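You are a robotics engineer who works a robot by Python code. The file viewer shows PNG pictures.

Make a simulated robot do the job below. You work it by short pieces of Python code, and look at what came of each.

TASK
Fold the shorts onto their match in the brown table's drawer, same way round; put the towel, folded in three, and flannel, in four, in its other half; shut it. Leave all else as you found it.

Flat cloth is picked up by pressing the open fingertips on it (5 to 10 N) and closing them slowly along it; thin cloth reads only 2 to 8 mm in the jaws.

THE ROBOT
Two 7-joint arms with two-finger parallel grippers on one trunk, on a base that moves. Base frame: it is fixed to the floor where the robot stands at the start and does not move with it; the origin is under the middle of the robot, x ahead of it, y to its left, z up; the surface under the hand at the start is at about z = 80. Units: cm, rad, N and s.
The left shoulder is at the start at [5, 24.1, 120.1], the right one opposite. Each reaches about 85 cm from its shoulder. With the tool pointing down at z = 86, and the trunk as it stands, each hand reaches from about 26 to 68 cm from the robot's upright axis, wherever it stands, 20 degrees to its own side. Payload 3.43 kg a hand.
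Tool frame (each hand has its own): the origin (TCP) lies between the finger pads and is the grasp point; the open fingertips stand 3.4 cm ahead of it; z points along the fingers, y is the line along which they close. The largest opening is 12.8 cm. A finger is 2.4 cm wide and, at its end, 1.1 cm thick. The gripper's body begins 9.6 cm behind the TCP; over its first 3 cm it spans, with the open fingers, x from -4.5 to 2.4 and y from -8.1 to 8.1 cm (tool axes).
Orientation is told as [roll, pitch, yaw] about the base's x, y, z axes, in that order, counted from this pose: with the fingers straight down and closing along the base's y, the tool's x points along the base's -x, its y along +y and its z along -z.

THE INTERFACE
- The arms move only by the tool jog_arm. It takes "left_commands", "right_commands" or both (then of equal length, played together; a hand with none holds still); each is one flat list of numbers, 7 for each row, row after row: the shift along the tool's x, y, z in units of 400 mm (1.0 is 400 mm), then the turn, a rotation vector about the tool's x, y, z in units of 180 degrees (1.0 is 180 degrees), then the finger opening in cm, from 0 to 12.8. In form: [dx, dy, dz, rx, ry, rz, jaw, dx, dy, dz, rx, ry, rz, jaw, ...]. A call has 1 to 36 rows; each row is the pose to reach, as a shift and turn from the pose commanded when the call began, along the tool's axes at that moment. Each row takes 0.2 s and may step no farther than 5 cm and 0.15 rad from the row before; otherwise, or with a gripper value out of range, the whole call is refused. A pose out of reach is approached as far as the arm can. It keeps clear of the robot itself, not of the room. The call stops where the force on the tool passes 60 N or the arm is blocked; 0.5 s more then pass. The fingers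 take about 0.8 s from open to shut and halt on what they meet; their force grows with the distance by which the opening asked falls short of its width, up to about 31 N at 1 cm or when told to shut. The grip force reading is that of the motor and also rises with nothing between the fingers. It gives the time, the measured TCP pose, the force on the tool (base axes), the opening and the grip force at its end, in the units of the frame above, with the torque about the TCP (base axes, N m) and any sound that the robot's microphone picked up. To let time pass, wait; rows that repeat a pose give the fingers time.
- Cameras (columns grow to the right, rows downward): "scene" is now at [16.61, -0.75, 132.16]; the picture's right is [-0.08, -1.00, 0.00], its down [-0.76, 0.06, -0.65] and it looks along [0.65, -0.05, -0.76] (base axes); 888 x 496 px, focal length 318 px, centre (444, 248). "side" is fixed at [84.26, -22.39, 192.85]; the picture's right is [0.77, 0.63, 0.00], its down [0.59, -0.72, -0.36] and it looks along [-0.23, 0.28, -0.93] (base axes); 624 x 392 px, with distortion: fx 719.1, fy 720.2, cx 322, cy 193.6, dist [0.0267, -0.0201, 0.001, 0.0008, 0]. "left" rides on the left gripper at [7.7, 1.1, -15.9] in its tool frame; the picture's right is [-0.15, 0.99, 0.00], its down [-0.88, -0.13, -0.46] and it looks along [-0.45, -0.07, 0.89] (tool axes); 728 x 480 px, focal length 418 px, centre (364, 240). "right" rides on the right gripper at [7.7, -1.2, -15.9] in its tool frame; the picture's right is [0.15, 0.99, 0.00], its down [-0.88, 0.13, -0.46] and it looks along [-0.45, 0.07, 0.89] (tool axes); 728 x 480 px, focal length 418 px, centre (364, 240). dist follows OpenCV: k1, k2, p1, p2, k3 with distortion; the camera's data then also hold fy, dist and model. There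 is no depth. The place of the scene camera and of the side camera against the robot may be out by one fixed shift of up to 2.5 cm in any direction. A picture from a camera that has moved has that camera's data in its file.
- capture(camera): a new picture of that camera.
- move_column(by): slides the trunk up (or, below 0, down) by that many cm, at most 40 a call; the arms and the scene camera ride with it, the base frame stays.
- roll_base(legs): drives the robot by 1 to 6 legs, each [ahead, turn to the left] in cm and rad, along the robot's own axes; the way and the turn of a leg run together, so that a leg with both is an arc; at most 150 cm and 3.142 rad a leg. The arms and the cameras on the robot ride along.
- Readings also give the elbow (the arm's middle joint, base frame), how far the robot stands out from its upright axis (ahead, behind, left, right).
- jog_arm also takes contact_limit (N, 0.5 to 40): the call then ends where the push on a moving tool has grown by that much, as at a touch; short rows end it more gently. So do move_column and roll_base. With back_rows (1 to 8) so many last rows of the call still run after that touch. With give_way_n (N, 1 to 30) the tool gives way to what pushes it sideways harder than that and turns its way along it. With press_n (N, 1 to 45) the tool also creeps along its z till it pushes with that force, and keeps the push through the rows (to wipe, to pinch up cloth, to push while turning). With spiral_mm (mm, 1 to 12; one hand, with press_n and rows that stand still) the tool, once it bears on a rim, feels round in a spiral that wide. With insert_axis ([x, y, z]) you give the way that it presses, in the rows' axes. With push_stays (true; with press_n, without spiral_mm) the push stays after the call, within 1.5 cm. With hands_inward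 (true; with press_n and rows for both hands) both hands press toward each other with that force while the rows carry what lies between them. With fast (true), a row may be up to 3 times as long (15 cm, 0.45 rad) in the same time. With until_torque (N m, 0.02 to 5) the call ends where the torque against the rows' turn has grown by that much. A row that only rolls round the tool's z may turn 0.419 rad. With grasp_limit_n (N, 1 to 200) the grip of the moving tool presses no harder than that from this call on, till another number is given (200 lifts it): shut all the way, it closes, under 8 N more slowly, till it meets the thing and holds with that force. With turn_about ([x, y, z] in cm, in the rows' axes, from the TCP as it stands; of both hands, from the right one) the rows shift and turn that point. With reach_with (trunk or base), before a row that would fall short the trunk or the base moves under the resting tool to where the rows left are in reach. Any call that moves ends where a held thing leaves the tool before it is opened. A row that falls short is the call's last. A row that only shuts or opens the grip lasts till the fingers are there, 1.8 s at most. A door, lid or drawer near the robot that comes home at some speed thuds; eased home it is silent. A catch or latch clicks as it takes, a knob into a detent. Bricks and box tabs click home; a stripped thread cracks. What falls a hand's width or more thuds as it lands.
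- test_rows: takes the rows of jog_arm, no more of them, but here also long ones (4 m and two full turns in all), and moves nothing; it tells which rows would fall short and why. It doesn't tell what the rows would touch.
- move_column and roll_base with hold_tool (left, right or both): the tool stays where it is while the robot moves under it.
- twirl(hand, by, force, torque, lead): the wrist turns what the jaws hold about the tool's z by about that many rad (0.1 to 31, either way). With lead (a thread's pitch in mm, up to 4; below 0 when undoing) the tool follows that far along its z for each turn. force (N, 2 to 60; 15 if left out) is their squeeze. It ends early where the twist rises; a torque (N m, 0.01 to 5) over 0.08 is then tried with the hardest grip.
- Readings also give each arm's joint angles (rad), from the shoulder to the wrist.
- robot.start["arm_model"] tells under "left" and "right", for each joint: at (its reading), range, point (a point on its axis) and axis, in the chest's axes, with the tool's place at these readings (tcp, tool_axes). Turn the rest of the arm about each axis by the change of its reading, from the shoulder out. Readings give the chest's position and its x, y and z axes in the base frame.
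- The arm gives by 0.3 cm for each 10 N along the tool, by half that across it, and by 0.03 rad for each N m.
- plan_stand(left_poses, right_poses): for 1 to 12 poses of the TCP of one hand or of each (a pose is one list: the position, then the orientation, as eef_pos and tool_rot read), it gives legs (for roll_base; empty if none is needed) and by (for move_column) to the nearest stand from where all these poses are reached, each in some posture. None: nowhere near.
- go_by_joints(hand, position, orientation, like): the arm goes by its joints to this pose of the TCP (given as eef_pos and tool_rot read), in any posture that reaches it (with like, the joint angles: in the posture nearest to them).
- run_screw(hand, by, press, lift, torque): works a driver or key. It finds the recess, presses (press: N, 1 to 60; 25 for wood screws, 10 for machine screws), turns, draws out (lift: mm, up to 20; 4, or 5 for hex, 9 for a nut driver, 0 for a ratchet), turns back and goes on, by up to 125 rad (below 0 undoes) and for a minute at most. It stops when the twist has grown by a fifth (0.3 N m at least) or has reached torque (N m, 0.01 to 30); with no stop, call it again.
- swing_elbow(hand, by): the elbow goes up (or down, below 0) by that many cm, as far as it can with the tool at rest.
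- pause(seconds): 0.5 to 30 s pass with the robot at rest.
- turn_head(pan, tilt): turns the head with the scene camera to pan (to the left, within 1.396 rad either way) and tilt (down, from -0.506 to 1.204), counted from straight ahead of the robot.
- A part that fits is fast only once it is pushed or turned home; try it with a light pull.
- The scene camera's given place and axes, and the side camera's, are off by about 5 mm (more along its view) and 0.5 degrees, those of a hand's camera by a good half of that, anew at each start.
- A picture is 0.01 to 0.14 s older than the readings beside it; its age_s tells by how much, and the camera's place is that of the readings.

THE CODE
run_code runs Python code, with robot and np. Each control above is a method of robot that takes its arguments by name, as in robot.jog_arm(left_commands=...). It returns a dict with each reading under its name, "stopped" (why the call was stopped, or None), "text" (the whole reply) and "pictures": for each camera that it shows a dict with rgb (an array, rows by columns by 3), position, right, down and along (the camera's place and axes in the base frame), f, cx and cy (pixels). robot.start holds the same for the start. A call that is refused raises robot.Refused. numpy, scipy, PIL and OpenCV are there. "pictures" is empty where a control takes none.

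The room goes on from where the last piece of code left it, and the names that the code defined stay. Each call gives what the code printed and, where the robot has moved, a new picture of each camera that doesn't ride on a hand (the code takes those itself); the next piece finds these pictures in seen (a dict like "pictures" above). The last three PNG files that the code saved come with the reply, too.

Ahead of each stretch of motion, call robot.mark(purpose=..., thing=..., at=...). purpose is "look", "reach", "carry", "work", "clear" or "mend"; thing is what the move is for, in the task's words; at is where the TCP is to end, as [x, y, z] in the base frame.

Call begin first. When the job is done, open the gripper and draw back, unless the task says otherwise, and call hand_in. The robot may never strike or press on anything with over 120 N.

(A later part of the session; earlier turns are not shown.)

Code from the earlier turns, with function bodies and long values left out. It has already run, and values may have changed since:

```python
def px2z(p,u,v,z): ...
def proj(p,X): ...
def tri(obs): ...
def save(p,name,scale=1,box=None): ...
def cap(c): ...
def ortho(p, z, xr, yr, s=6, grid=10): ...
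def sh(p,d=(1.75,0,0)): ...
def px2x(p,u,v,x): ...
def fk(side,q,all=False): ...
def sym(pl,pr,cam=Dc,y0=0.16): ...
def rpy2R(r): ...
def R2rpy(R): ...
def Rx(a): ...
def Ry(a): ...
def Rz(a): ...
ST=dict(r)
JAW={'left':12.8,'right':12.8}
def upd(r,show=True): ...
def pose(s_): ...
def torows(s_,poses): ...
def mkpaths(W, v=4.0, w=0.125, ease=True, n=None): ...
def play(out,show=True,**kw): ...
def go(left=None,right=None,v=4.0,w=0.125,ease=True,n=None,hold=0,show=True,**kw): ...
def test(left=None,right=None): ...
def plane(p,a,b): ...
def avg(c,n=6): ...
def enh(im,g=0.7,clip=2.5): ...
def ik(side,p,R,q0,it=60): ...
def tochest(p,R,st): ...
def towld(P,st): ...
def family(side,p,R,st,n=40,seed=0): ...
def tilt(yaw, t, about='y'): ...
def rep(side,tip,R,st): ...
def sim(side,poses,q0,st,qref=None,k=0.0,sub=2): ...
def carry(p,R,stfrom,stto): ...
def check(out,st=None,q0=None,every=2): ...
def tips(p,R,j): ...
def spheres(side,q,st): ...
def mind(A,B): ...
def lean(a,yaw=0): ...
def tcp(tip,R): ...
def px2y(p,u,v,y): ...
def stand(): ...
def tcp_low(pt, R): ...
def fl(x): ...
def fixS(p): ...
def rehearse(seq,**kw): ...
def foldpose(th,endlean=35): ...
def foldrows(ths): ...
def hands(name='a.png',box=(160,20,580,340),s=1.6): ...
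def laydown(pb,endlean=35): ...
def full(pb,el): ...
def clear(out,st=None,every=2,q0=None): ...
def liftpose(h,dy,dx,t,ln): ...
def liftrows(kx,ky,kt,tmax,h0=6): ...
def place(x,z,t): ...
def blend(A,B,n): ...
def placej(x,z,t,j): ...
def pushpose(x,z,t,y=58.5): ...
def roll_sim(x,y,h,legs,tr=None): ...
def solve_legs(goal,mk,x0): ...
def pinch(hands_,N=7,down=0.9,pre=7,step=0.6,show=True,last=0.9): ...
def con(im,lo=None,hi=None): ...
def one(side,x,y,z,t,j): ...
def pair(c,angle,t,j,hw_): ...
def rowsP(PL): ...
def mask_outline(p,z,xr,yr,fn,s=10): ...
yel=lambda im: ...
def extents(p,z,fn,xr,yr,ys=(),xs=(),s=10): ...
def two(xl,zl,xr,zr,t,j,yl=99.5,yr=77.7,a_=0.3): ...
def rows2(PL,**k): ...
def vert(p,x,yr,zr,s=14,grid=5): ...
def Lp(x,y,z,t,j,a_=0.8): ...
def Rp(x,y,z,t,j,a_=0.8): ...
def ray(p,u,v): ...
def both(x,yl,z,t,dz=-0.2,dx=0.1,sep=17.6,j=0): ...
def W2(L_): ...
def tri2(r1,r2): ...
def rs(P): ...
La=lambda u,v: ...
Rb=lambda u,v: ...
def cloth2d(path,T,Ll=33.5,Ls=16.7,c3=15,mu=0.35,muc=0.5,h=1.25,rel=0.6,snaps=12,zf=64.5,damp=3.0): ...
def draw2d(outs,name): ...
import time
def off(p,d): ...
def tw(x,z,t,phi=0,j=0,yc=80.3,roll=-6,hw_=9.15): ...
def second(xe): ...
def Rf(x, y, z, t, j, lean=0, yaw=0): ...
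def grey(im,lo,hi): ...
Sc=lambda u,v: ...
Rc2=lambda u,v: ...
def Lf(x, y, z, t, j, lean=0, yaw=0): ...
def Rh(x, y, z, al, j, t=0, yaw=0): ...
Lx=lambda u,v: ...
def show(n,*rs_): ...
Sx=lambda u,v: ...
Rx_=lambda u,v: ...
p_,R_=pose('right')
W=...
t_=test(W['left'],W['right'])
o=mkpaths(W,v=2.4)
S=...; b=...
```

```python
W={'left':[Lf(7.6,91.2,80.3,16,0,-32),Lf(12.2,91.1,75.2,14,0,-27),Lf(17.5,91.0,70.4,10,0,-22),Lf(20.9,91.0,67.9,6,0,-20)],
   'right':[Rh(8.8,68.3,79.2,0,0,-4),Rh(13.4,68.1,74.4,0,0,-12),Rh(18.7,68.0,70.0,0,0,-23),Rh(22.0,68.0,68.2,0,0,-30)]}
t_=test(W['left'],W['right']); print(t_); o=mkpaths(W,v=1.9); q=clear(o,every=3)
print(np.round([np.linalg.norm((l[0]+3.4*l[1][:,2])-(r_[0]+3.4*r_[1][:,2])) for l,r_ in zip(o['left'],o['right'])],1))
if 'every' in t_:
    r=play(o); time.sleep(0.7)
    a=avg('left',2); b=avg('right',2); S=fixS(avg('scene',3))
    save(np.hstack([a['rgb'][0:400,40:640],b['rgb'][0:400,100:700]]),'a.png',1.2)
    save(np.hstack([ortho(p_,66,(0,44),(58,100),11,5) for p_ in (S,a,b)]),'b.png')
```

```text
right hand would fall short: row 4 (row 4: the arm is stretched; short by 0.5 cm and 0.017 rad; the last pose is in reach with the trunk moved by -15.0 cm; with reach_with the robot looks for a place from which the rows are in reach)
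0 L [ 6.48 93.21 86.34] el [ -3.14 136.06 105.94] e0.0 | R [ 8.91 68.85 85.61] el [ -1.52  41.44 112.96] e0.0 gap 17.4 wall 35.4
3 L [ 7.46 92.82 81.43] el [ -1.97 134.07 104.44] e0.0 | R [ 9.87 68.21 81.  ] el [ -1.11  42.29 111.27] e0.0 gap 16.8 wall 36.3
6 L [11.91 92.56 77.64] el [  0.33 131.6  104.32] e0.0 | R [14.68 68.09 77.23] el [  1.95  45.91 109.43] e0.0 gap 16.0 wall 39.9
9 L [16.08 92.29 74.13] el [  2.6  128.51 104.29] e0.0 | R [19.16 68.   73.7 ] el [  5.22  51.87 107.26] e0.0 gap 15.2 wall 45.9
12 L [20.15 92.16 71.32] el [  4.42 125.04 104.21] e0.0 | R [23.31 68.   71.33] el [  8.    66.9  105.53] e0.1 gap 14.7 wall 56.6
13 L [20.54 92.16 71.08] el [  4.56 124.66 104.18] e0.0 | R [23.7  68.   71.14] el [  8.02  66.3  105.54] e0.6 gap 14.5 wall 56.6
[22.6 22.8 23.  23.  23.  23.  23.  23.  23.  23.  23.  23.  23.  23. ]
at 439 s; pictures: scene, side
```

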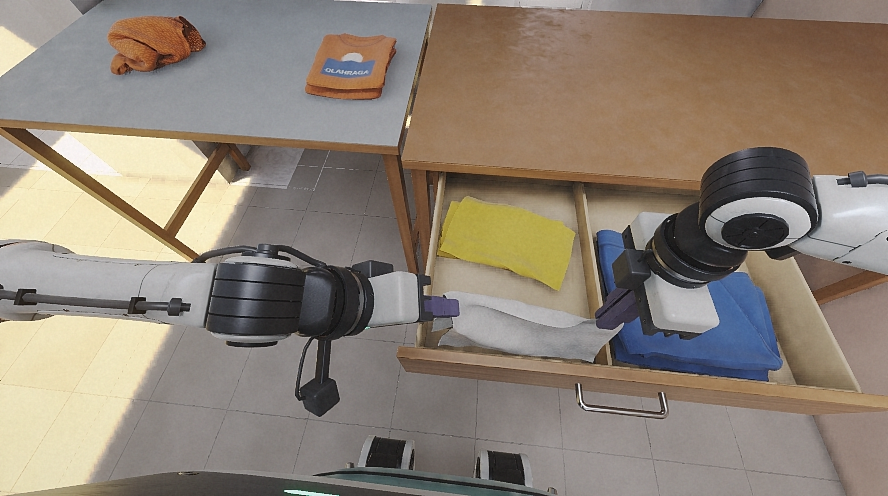

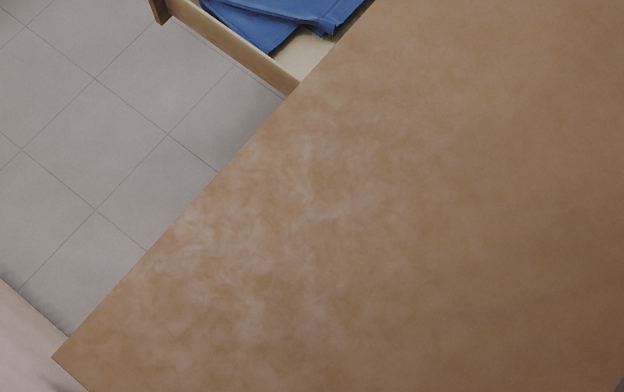

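```python
print(ST.keys() if isinstance(ST,dict) else type(ST))
print(pose('left'),pose('right'),JAW)
```

```text
dict_keys(['stopped', 'text', 't', 'left_eef_pos', 'left_tool_rot', 'left_contact_force', 'left_torque', 'left_finger_gap', 'left_grip_force', 'left_joint angles', 'left_elbow', 'right_eef_pos', 'right_tool_rot', 'right_contact_force', 'right_torque', 'right_finger_gap', 'right_grip_force', 'right_joint angles', 'right_elbow', 'trunk travel left (down, up)', 'robot x, y, heading', 'stands out', 'chest position', 'chest axes', 'head pan, tilt', 'pictures', "left joints allow a turn about the tool's z of", 'left hand out of reach, approached as far as the arm can', 'left_mean force', 'right_mean force', "right joints allow a turn about the tool's z of", 'stops so far', 'stopped in leg 1', 'left_still pressing with', 'right_still pressing with', 'cut short', 'stopped in row 4 (left hand)'])
(array([ 6.47, 93.28, 87.17]), array([[-0.95, -0.  ,  0.31],
       [-0.18,  0.81, -0.56],
       [-0.25, -0.58, -0.77]])) (array([ 8.9 , 69.03, 86.35]), array([[-0.  , -1.  , -0.04],
       [-1.  ,  0.  , -0.  ],
       [ 0.  ,  0.04, -1.  ]])) {'left': 0.0, 'right': 0.0}
at 439 s; pictures: none, as the robot has not moved
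```

```python
S=avg('scene'); Sd=avg('side')
save(S,'a.png',1.6); save(Sd,'b.png',2)
a,b=cap('left'),cap('right'); save(np.hstack([a['rgb'],b['rgb']]),'c.png',1)
WL=[Lf(7.6,91.2,80.3,16,0,-32),Lf(12.2,91.1,75.2,14,0,-27),Lf(17.5,91,70.4,10,0,-22),Lf(20.9,91,67.9,6,0,-20)]
WR=[Rh(8.8,68.3,79.2,0,0,-4),Rh(13.4,68.1,74.4,0,0,-12),Rh(18.7,68,70,0,0,-18),Rh(22,68,68.2,0,0,-20)]
print(test(WL,WR))
print(ST['text'])
```

```text
every row is in reach
t: 1.6
left_eef_pos: [47.81, 16.29, 104.22]
left_tool_rot: [0.0, 0.0, 0.0]
left_contact_force: [0.0, 0.0, 0.0]
left_torque: [0.01, 0.0, 0.0]
left_finger_gap: 12.8
left_grip_force: 0.0
left_joint angles: [1.716, 0.634, -1.527, 1.656, 1.7, -1.689, 1.033]
left_elbow: [30.9, 40.8, 124.0]
right_eef_pos: [56.64, -22.58, 91.25]
right_tool_rot: [0.0, 0.0, 0.0]
right_contact_force: [0.0, 0.0, 0.0]
right_torque: [0.0, -0.02, 0.0]
right_finger_gap: 12.8
right_grip_force: 0.0
right_joint angles: [0.934, 0.274, -0.471, 1.243, 0.597, -2.007, 0.37]
right_elbow: [30.2, -31.6, 103.7]
trunk travel left (down, up): [-37.3, 2.8]
robot x, y, heading: [-0.21, 0.16, 0.0]
stands out: [61.0, 28.0, 47.0, 38.0]
chest position: [0.0, 0.0, 120.14]
chest axes: [[1.0, 0.0, 0.0], [0.0, 1.0, 0.0], [0.0, 0.0, 1.0]]
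head pan, tilt: [0.848, 0.899]
at 439 s; pictures: scene, side, a.png, b.png, c.png
```

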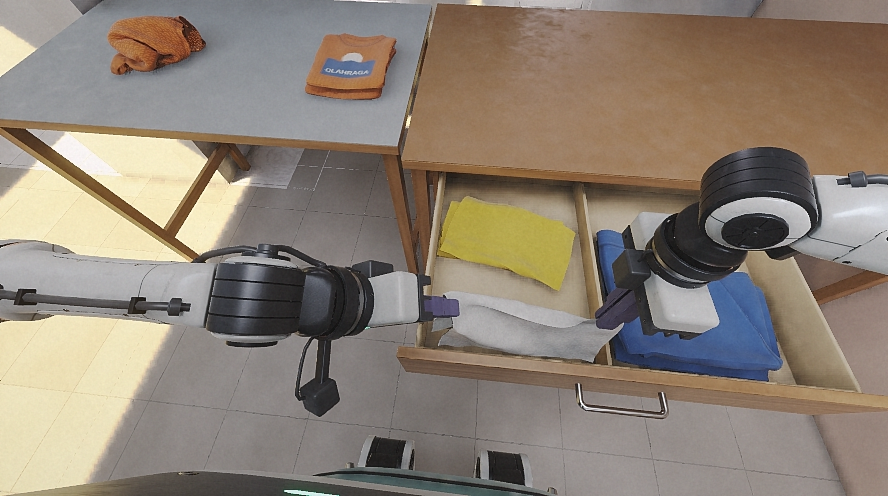

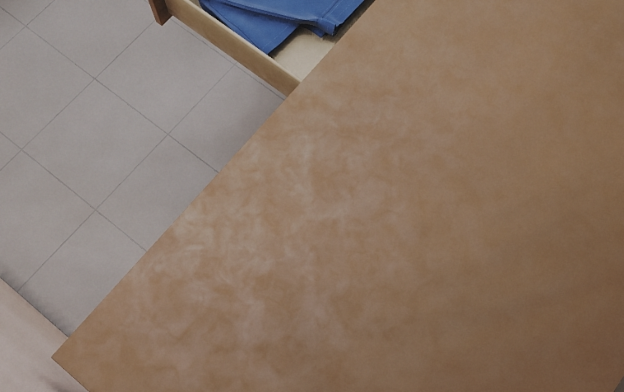

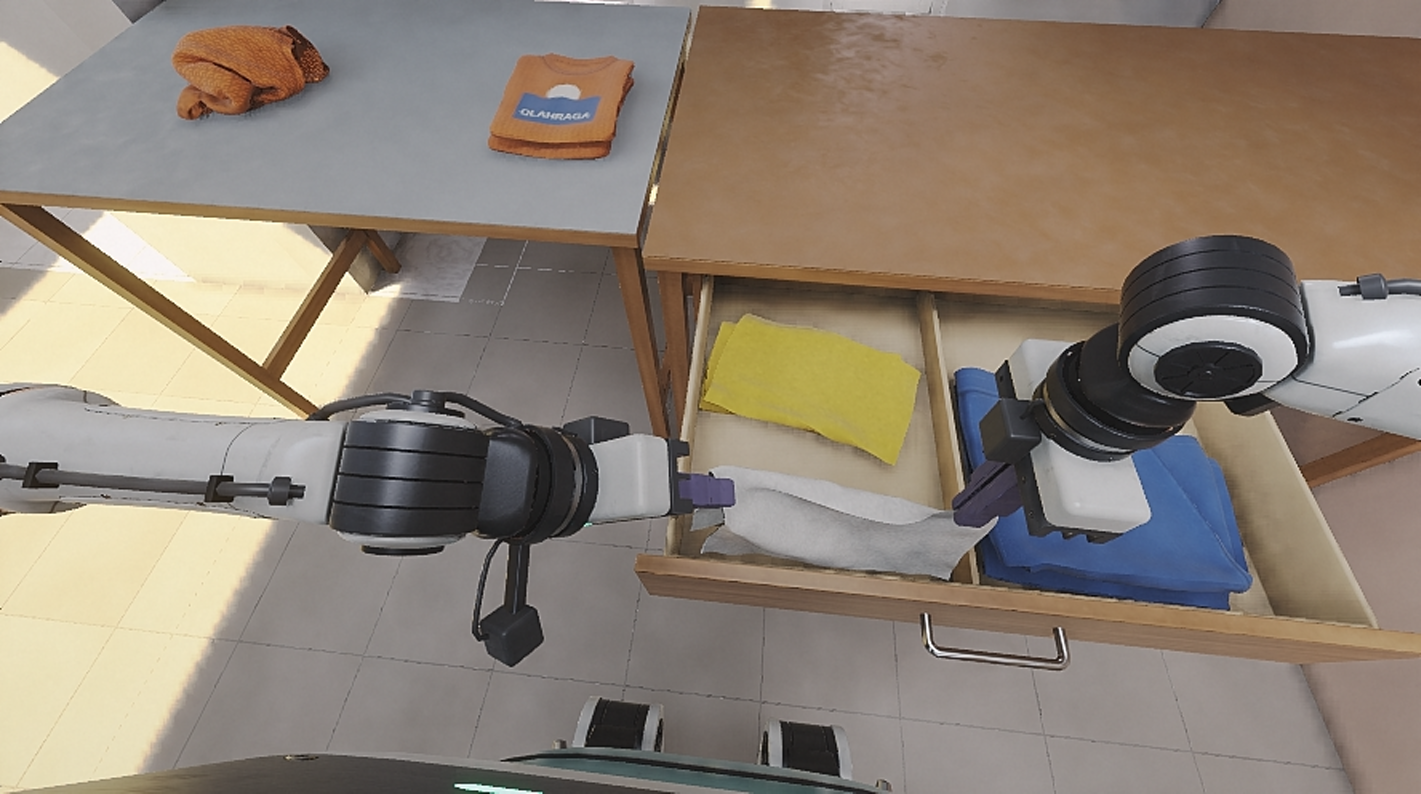

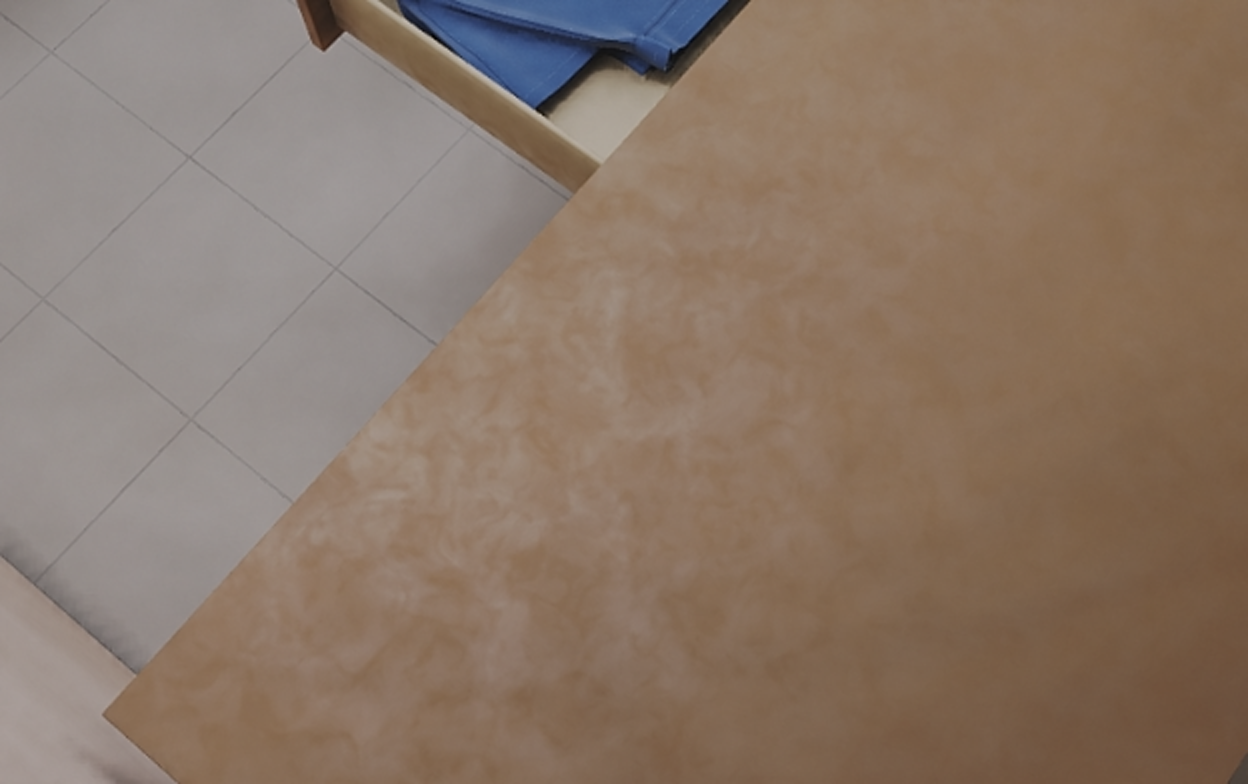

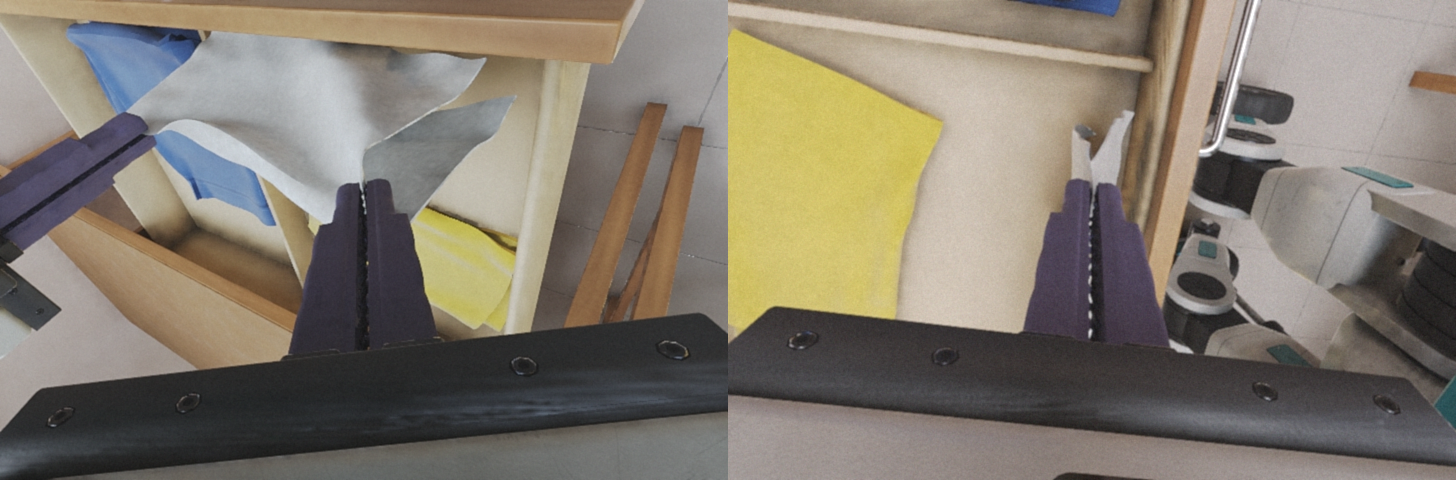

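```python
o=mkpaths({'left':WL,'right':WR},v=1.9)
print(len(o['left']))
q=clear(o,every=3)
```

```text
14
0 L [ 6.48 93.21 86.35] el [ -3.14 136.07 105.94] e0.0 | R [ 8.91 68.86 85.61] el [ -1.52  41.44 112.96] e0.0 gap 17.4 wall 35.4
3 L [ 7.41 92.82 81.49] el [ -2.   134.09 104.45] e0.0 | R [ 9.82 68.21 81.05] el [ -1.14  42.25 111.3 ] e0.0 gap 16.8 wall 36.3
6 L [11.82 92.57 77.73] el [  0.28 131.66 104.32] e0.0 | R [14.57 68.09 77.32] el [  1.8   45.72 109.5 ] e0.0 gap 16.1 wall 39.7
9 L [16.11 92.29 74.11] el [  2.61 128.49 104.29] e0.0 | R [18.96 68.   73.76] el [  4.43  50.28 107.58] e0.0 gap 15.0 wall 44.3
12 L [20.16 92.16 71.31] el [  4.42 125.03 104.21] e0.0 | R [22.81 68.   71.55] el [  6.48  55.56 106.3 ] e0.0 gap 14.4 wall 49.6
13 L [20.54 92.16 71.08] el [  4.56 124.66 104.18] e0.0 | R [23.16 68.   71.39] el [  6.66  56.16 106.21] e0.0 gap 14.3 wall 50.2
at 439 s; pictures: none, as the robot has not moved
```

```python
robot.mark(purpose="mend",thing="flannel",at=[20.5,92.2,71.1])
r=play(o,True)
S=avg('scene'); save(S,'a.png',3,(400,170,700,400))
a,b=cap('left'),cap('right'); save(np.hstack([a['rgb'],b['rgb']]),'c.png',1)
save(ortho(fixS(S),66,(0,45),(55,102),16,5),'b.png')
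```

```text
t 442.5 stopped None base [-24.99, 89.77, 0.011] chest [-24.96, 89.83, 119.5] out [61.0, 28.0, 41.0, 40.0]
  left [20.57, 92.18, 71.1] [-0.353, -0.101, 0.037] F [0.3, 0.4, 1.3] gap 0.18 gf 18.6 el [4.7, 124.7, 104.4] q [1.038, 0.401, -1.677, 1.438, 1.162, -0.853, 1.122]
  right [23.22, 67.94, 71.41] [0.346, 0.0, 1.571] F [-0.4, 0.3, 0.9] gap 0.26 gf 4.4 el [6.7, 55.9, 106.1] q [1.096, 0.401, -1.564, 0.866, 1.513, -1.459, -1.089]
  >> left joints allow a turn about the tool's z of: [4.189, -2.618] | right joints allow a turn about the tool's z of: [4.014, -1.92] | stops so far: 1
at 443 s; pictures: scene, side, a.png, c.png, b.png
```

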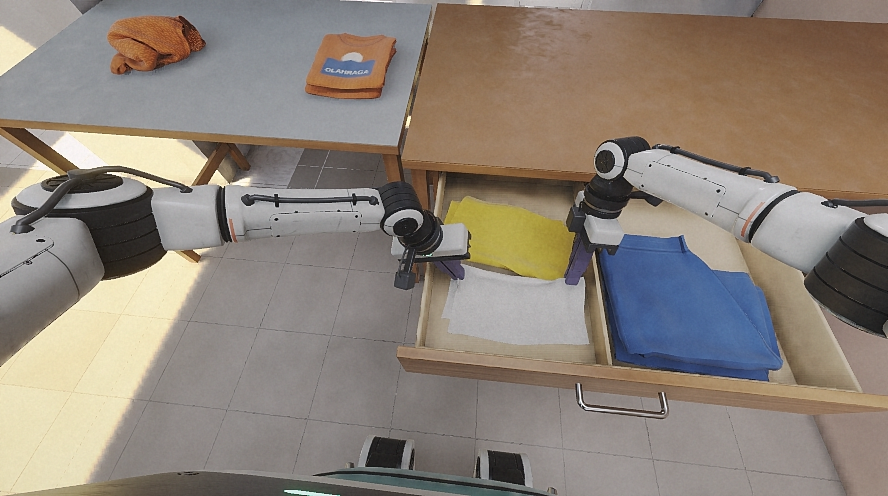

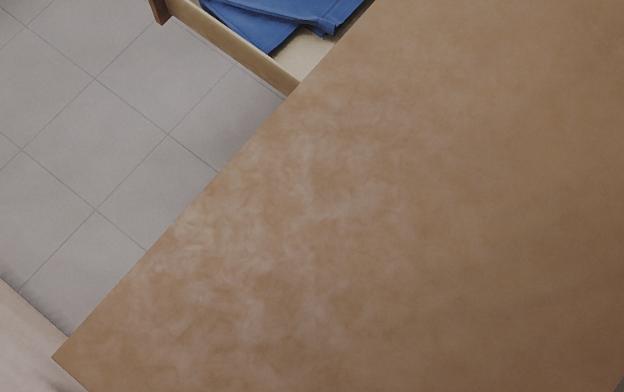

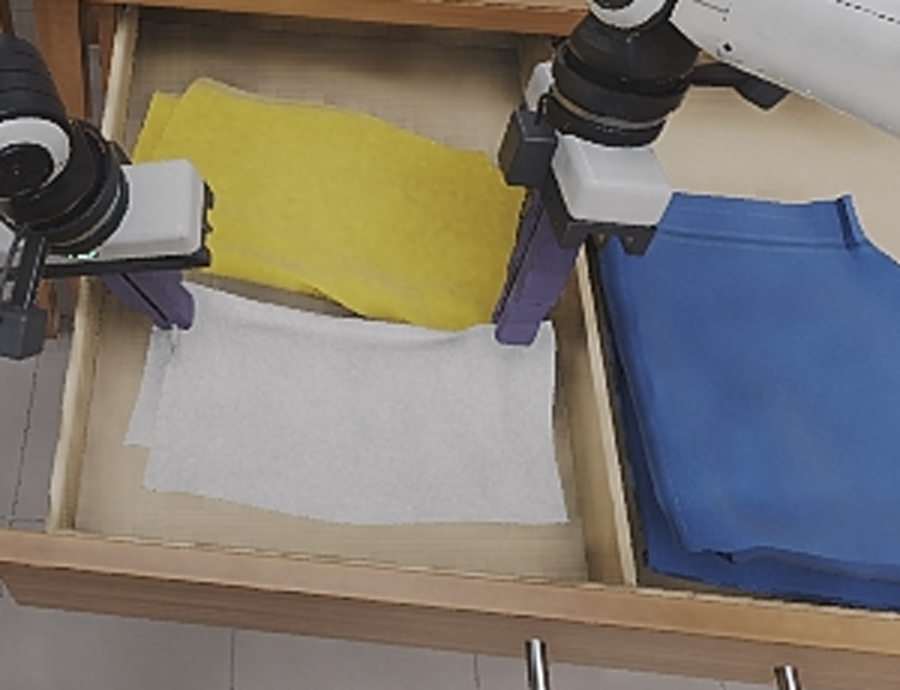

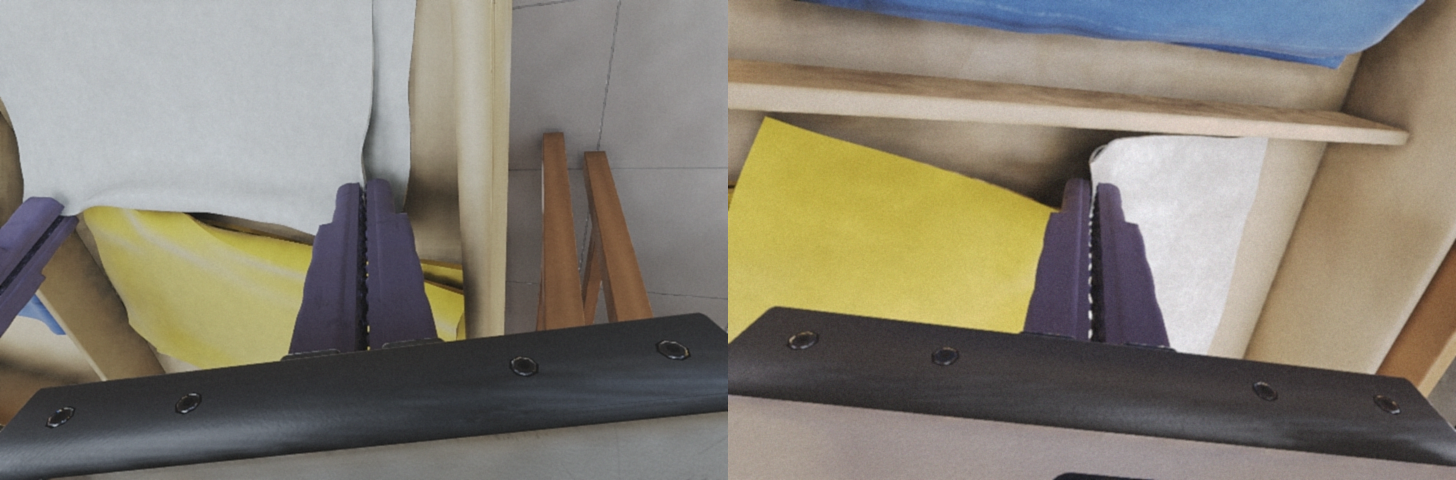

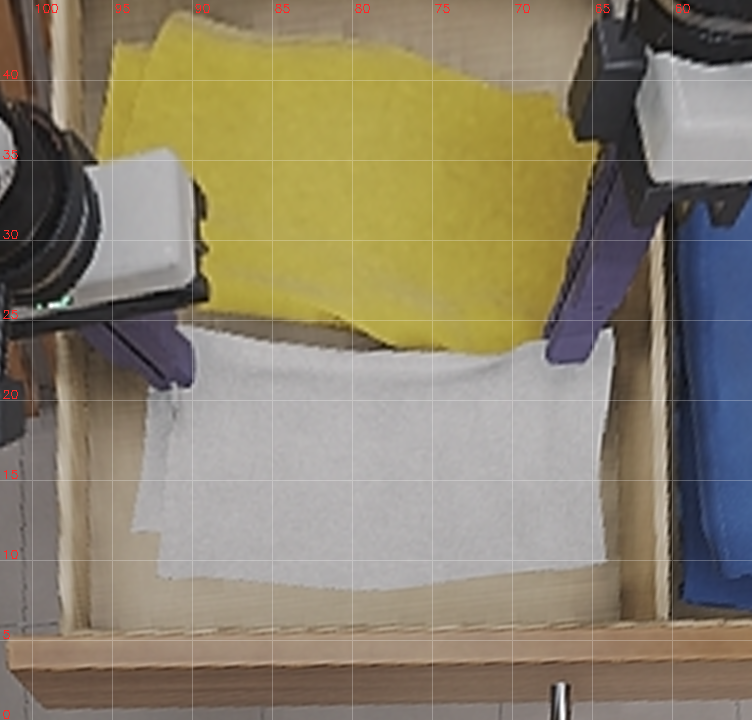

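```python
RL=[Lf(22.9,91.4,67.8,6,0,-20),Lf(22.9,91.4,67.8,6,1.5,-20),Lf(22.7,92.3,69.2,6,1.5,-12),Lf(21,92.6,73.5,7,2.5,-8),Lf(15,90,78,8,6,-4),Lf(11.6,82,75,8,7.5,0),Lf(11.4,79,67.3,8,7.5,0)]
RR=[Rh(22,68,68.2,0,0,-20),Rh(22,68,68.5,0,2.5,-20),Rh(23.6,68,69.6,0,3,-18),Rh(24.5,68.5,74,0,4,-16),Rf(23,71,78,-14,6,0,-45),Rf(21,77,75,-14,7.5,0,-10),Rf(20.2,79,67.3,-14,7.5,0)]
print(test(RL,RR))
o=mkpaths({'left':RL,'right':RR},v=3.5)
q=clear(o,every=3); print(q)
```

```text
every row is in reach
0 L [22.32 92.51 70.99] el [  5.08 124.08 104.56] e0.0 | R [23.17 67.99 71.4 ] el [  6.61  56.11 106.09] e0.0 gap 14.4 wall 50.1
3 L [20.61 93.07 76.82] el [  7.28 123.26 108.42] e0.0 | R [25.44 68.49 77.25] el [  7.15  54.16 109.04] e0.0 gap 12.3 wall 48.2
6 L [17.58 92.39 79.95] el [  7.71 123.46 109.75] e0.0 | R [24.89 69.26 80.08] el [  5.98  50.96 110.22] e0.0 gap 12.9 wall 45.0
9 L [15.05 90.69 81.31] el [  8.32 121.84 110.1 ] e0.0 | R [23.8  70.12 81.26] el [  4.59  48.67 110.41] e0.0 gap 11.9 wall 42.7
12 L [12.51 86.74 80.6 ] el [  8.9  117.19 109.19] e0.0 | R [22.75 73.15 80.54] el [  5.86  50.94 109.91] e0.0 gap 7.5 wall 44.9
15 L [11.06 81.34 77.53] el [  8.14 110.72 107.28] e0.0 | R [21.65 77.34 77.46] el [  7.46  55.48 108.46] e0.0 gap 5.1 wall 49.5
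18 L [10.93 79.   70.67] el [  5.85 107.31 103.99] e0.0 | R [21.02 79.   70.6 ] el [  7.2   59.44 105.31] e0.0 gap 3.6 wall 53.4
{'left': array([ 1.05, -0.16, -1.86,  1.27,  0.97, -1.27,  1.62]), 'right': array([ 1.09,  0.28, -1.62,  1.05,  1.43, -1.35, -2.34])}
at 443 s; pictures: scene, side
```

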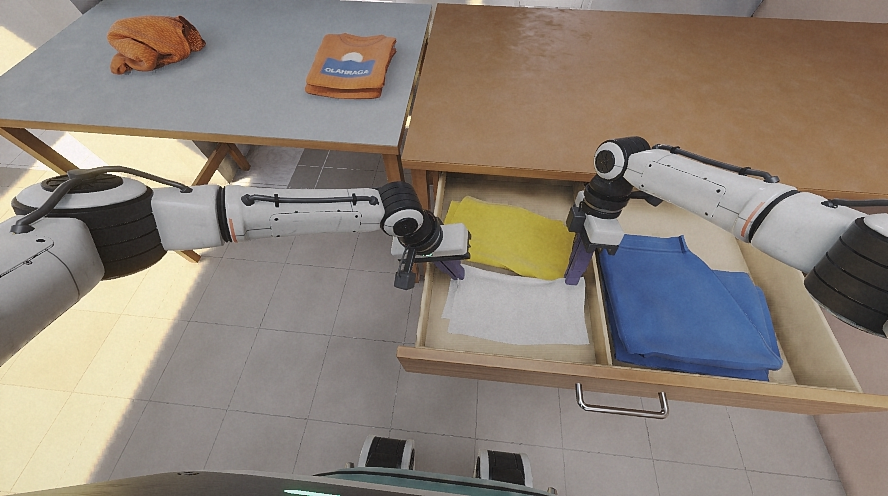

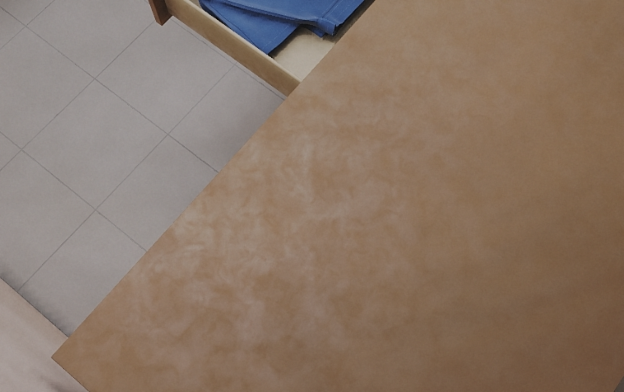

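```python
TL=RL+[Lf(11.2,79,79,8,0,0),Lf(9.4,91,81,8,0,5),Lf(9.4,90,76,8,0,12),Lf(9.4,80,68,8,0,25),Lf(9.4,77,72,8,4,22)]
TR=RR+[Rf(20.4,79,79,-14,0,0),Rf(18.6,91,81,-14,0,5),Rf(18.6,90,76,-14,0,12),Rf(18.6,80,68,-14,0,25),Rf(18.6,77,72,-14,4,22)]
print(test(TL,TR))
o=mkpaths({'left':TL,'right':TR},v=3.5)
q=clear(o,every=3); print(q)
robot.mark(purpose="work",thing="flannel",at=[22.6,92.5,71])
r=go(left=[Lf(22.0,91.2,68.4,6,0,-20),Lf(23.0,91.5,67.7,6,0,-20)],v=0.9)
S=avg('scene')
a,b=cap('left'),cap('right'); save(np.hstack([a['rgb'],b['rgb']]),'c.png',1)
save(ortho(fixS(S),66,(0,45),(55,102),16,5),'b.png')
```

```text
left hand would fall short: row 11, 12 (row 11: the arm would meet the robot's body; short by 6.1 cm and 0.105 rad; no clear posture reaches the last pose from here; it does with the tool turned by [-0.524, 0.035, -0.07] rad about the base axes; with reach_with the robot looks for a place from which the rows are in reach)
0 L [22.27 92.5  70.99] el [  5.07 124.1  104.56] e0.0 | R [23.17 67.99 71.4 ] el [  6.61  56.1  106.09] e0.0 gap 14.4 wall 50.1
3 L [20.8  93.07 76.51] el [  7.21 123.27 108.25] e0.0 | R [25.42 68.43 76.94] el [  7.16  54.32 108.89] e0.0 gap 12.4 wall 48.3
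6 L [17.85 92.51 79.72] el [  7.66 123.53 109.67] e0.0 | R [24.98 69.19 79.87] el [  6.12  51.24 110.15] e0.0 gap 13.0 wall 45.2
9 L [15.39 90.97 81.23] el [  8.24 122.15 110.11] e0.0 | R [23.96 69.96 81.19] el [  4.77  48.91 110.44] e0.0 gap 12.1 wall 42.9
12 L [12.99 87.83 80.92] el [  8.84 118.47 109.48] e0.0 | R [22.96 72.28 80.86] el [  5.45  50.15 110.08] e0.0 gap 8.6 wall 44.1
15 L [11.17 82.35 78.63] el [  8.5  111.91 107.86] e0.0 | R [21.89 76.6  78.56] el [  7.27  54.5  108.95] e0.0 gap 5.4 wall 48.5
18 L [10.91 79.   70.87] el [  5.91 107.36 104.08] e0.0 | R [21.03 79.   70.8 ] el [  7.23  59.35 105.4 ] e0.0 gap 3.7 wall 53.4
21 L [10.75 79.   82.08] el [  8.62 108.81 109.22] e0.0 | R [21.22 79.   82.01] el [  8.39  56.01 110.51] e0.0 gap 4.4 wall 50.0
24 L [ 9.14 89.24 84.24] el [  9.42 117.33 110.83] e0.0 | R [19.65 89.25 84.17] el [  9.82  62.2  110.48] e0.0 gap 4.5 wall 56.2
27 L [ 8.93 88.2  77.57] el [  8.47 111.46 107.89] e0.0 | R [19.42 88.22 77.5 ] el [  7.63  59.12 106.3 ] e0.0 gap 4.5 wall 53.1
30 L [ 8.93 79.53 71.18] el [ -1.19 100.26  99.17] e1.2 | R [19.42 79.56 71.12] el [  3.42  52.83 103.28] e0.0 gap 3.5 wall 46.8
33 L [ 8.93 75.74 75.12] el [  0.89 100.28 101.32] e3.1 | R [19.42 75.76 75.06] el [  2.77  49.41 105.62] e0.0 gap 4.9 wall 43.4
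{'left': array([ 0.86, -0.4 , -1.58,  1.05,  0.69, -1.79,  1.44]), 'right': array([ 1.  ,  0.63, -1.42,  1.33,  1.64, -1.25, -2.6 ])}
t 443.8 stopped None base [-24.99, 89.77, 0.011] chest [-24.95, 89.82, 119.5] out [61.0, 28.0, 40.0, 40.0]
  left [22.61, 92.63, 70.83] [-0.353, -0.101, 0.037] F [1.6, -0.5, 0.7] gap 0.18 gf 19.2 el [4.9, 124.0, 104.4] q [1.04, 0.377, -1.655, 1.346, 1.225, -0.85, 1.026]
  right [23.23, 67.95, 71.41] [0.346, 0.0, 1.571] F [-0.4, 0.5, 0.8] gap 0.26 gf 3.8 el [6.7, 55.9, 106.1] q [1.096, 0.401, -1.564, 0.867, 1.513, -1.459, -1.089]
  >> left joints allow a turn about the tool's z of: [4.014, -2.094] | stops so far: 1
at 444 s; pictures: scene, side, c.png, b.png
```

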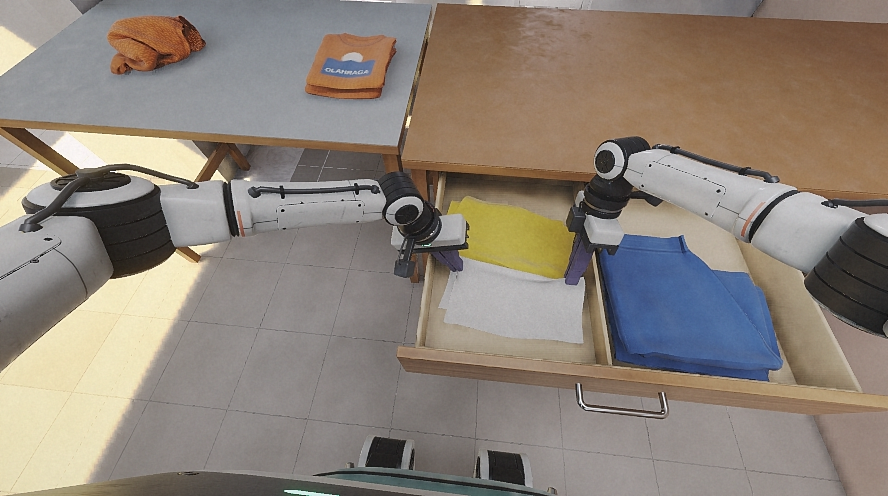

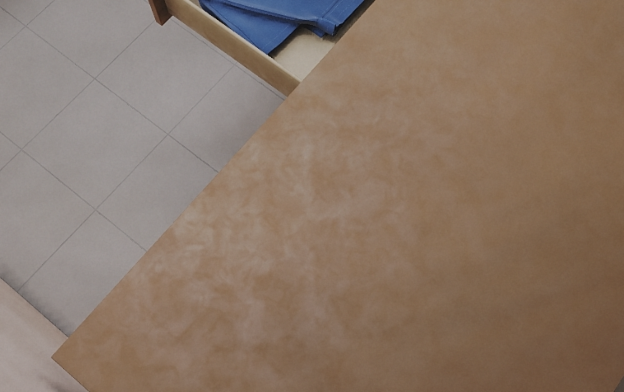

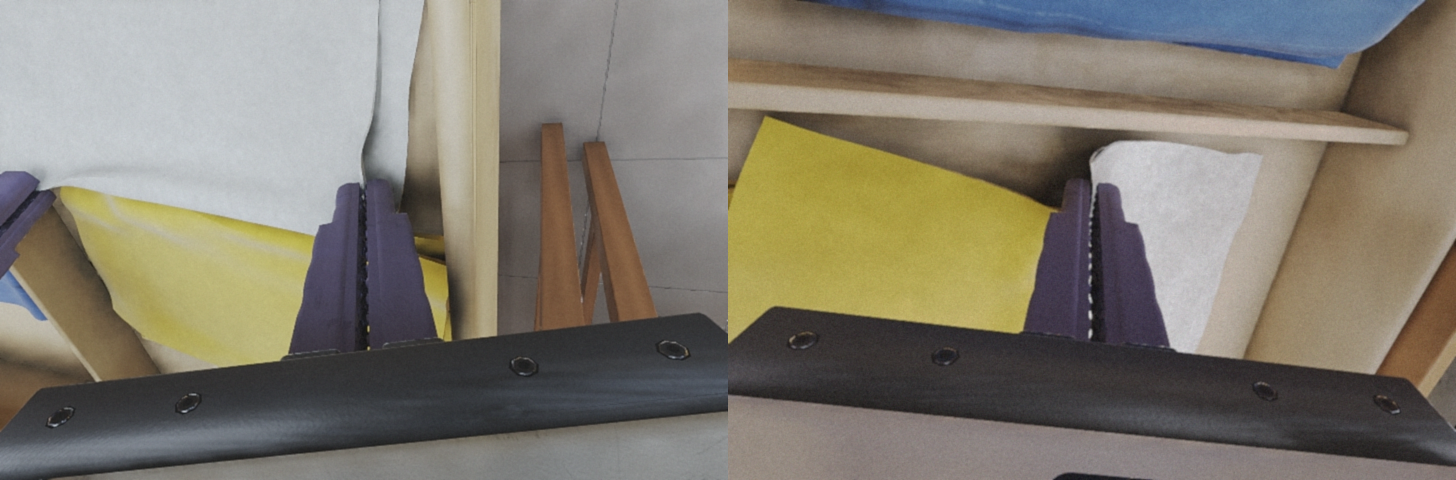

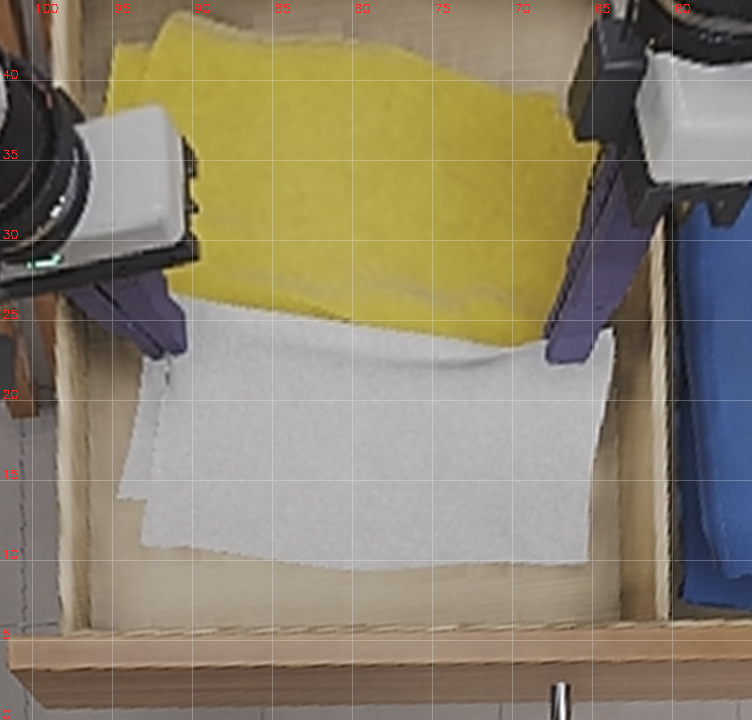

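```python
robot.mark(purpose="clear",thing="flannel",at=[14,90.5,82])
o={'left':[Lf(23,91.5,67.7,6,1.5,-20)]*2,'right':[Rh(22,68,68.3,0,2.4,-20)]*2}
RL=[Lf(22.6,92.2,69.2,6,1.5,-13),Lf(21.3,92.6,73.5,7,2.0,-8),Lf(17.5,92,77.5,8,5,-6),Lf(13.5,90,79,8,7,-5,-3)]
RR=[Rh(23.6,68,69.4,0,3,-18),Rh(24.6,68.3,73.5,0,4,-16),Rh(24,68.8,77.5,0,5.5,-13,20),Rf(23,70,79,-11,7,6,-45)]
print(test(o['left'][:1]+RL,o['right'][:1]+RR))
r=play(o,True)
r=go(left=RL,right=RR,v=2.2)
S=avg('scene')
a,b=cap('left'),cap('right'); save(np.hstack([a['rgb'],b['rgb']]),'c.png',1)
save(ortho(fixS(S),66,(0,45),(55,102),16,5),'b.png')
```

```text
every row is in reach
t 444.7 stopped None base [-24.99, 89.77, 0.011] chest [-24.95, 89.82, 119.5] out [62.0, 28.0, 40.0, 40.0]
  left [22.7, 92.66, 70.86] [-0.344, -0.1, 0.037] F [1.0, -0.3, 0.5] gap 1.48 gf 0.1 el [5.0, 123.8, 104.5] q [1.044, 0.372, -1.656, 1.342, 1.223, -0.857, 1.028]
  right [23.25, 68.03, 71.5] [0.354, 0.002, 1.571] F [0.9, -0.2, 0.6] gap 2.37 gf 0.0 el [6.8, 56.2, 106.1] q [1.098, 0.393, -1.562, 0.85, 1.517, -1.468, -1.096]
  >> left joints allow a turn about the tool's z of: [4.014, -2.094] | right joints allow a turn about the tool's z of: [4.014, -1.92] | stops so far: 1
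t 447.7 stopped None base [-24.99, 89.77, 0.011] chest [-24.94, 89.82, 119.49] out [57.0, 28.0, 38.0, 52.0]
  left [13.06, 90.4, 82.4] [-0.094, -0.138, -0.044] F [-0.1, 0.9, 1.7] gap 6.92 gf 0.1 el [8.2, 122.4, 110.5] q [1.278, 0.323, -1.717, 1.869, 1.093, -1.332, 1.553]
  right [23.13, 69.26, 82.28] [-0.108, -0.189, 2.382] F [1.3, 0.1, -0.1] gap 6.99 gf 0.0 el [2.2, 45.2, 111.2] q [1.192, 0.803, -1.473, 1.55, 1.51, -1.295, -1.642]
  >> left joints allow a turn about the tool's z of: [4.712, -2.269] | right joints allow a turn about the tool's z of: [4.538, -1.222] | stops so far: 1
at 448 s; pictures: scene, side, c.png, b.png
```

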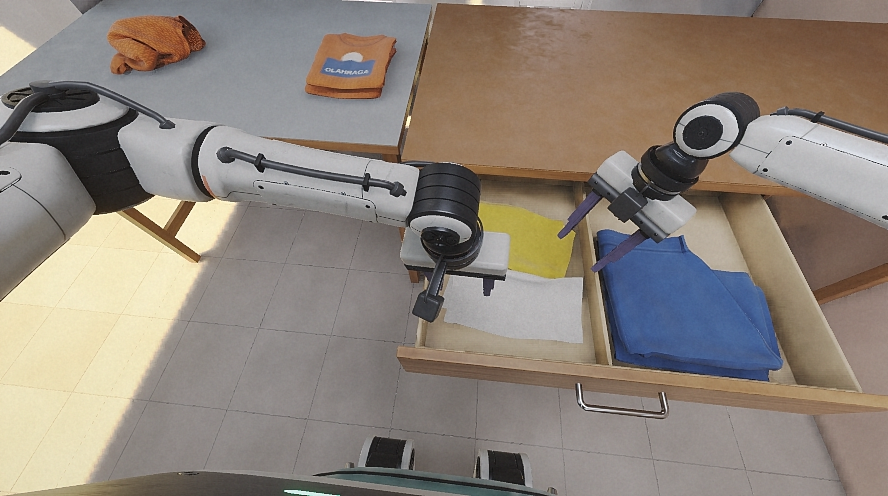

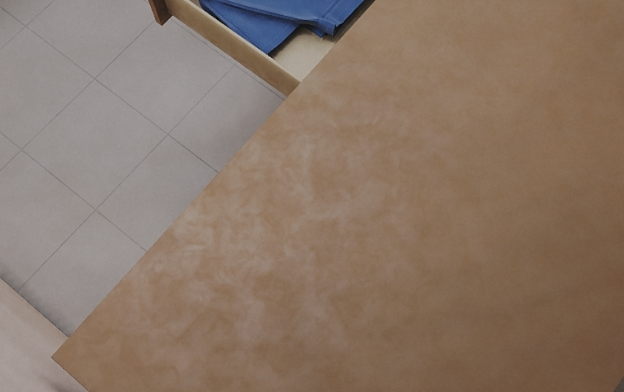

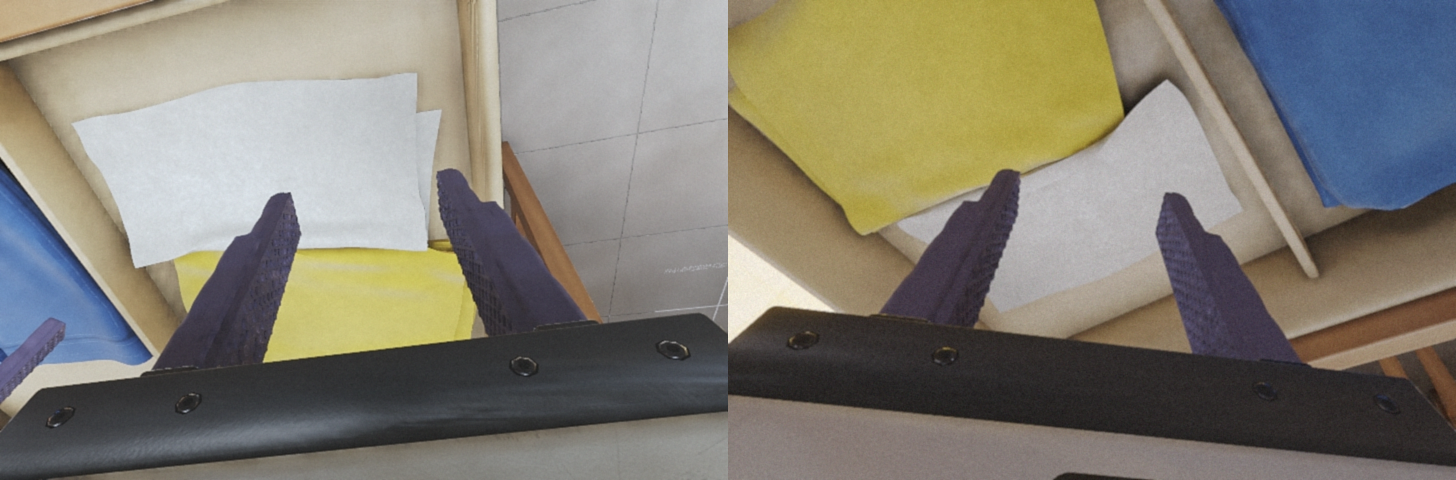

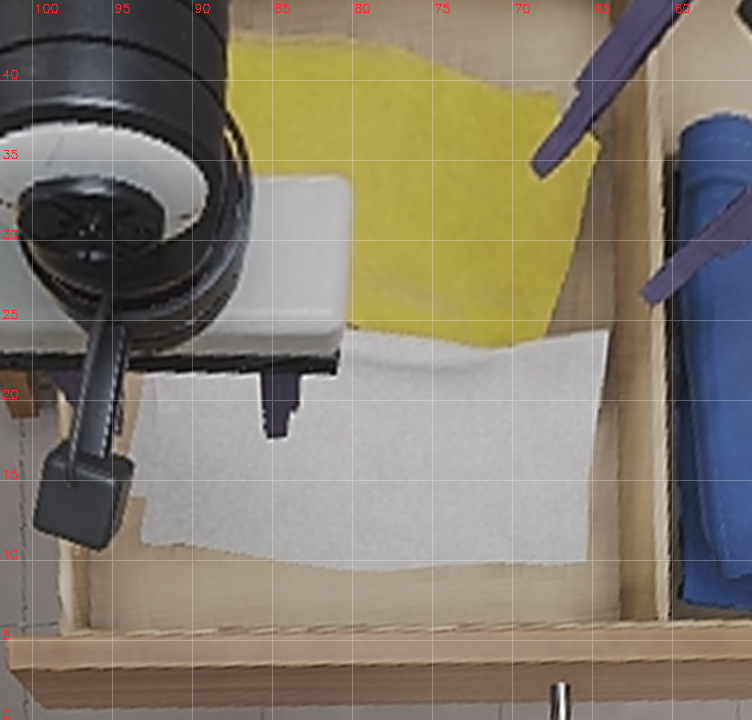

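```python
A=avg('left'); B=avg('right')
save(np.hstack([ortho(A,65.9,(3,32),(60,99),20,5),ortho(B,65.9,(3,32),(60,99),20,5)]),'a.png')
save(A,'b.png',3,(50,50,480,300)); save(B,'c.png',3,(140,50,540,330))
```

```text
at 448 s; pictures: a.png, b.png, c.png
```

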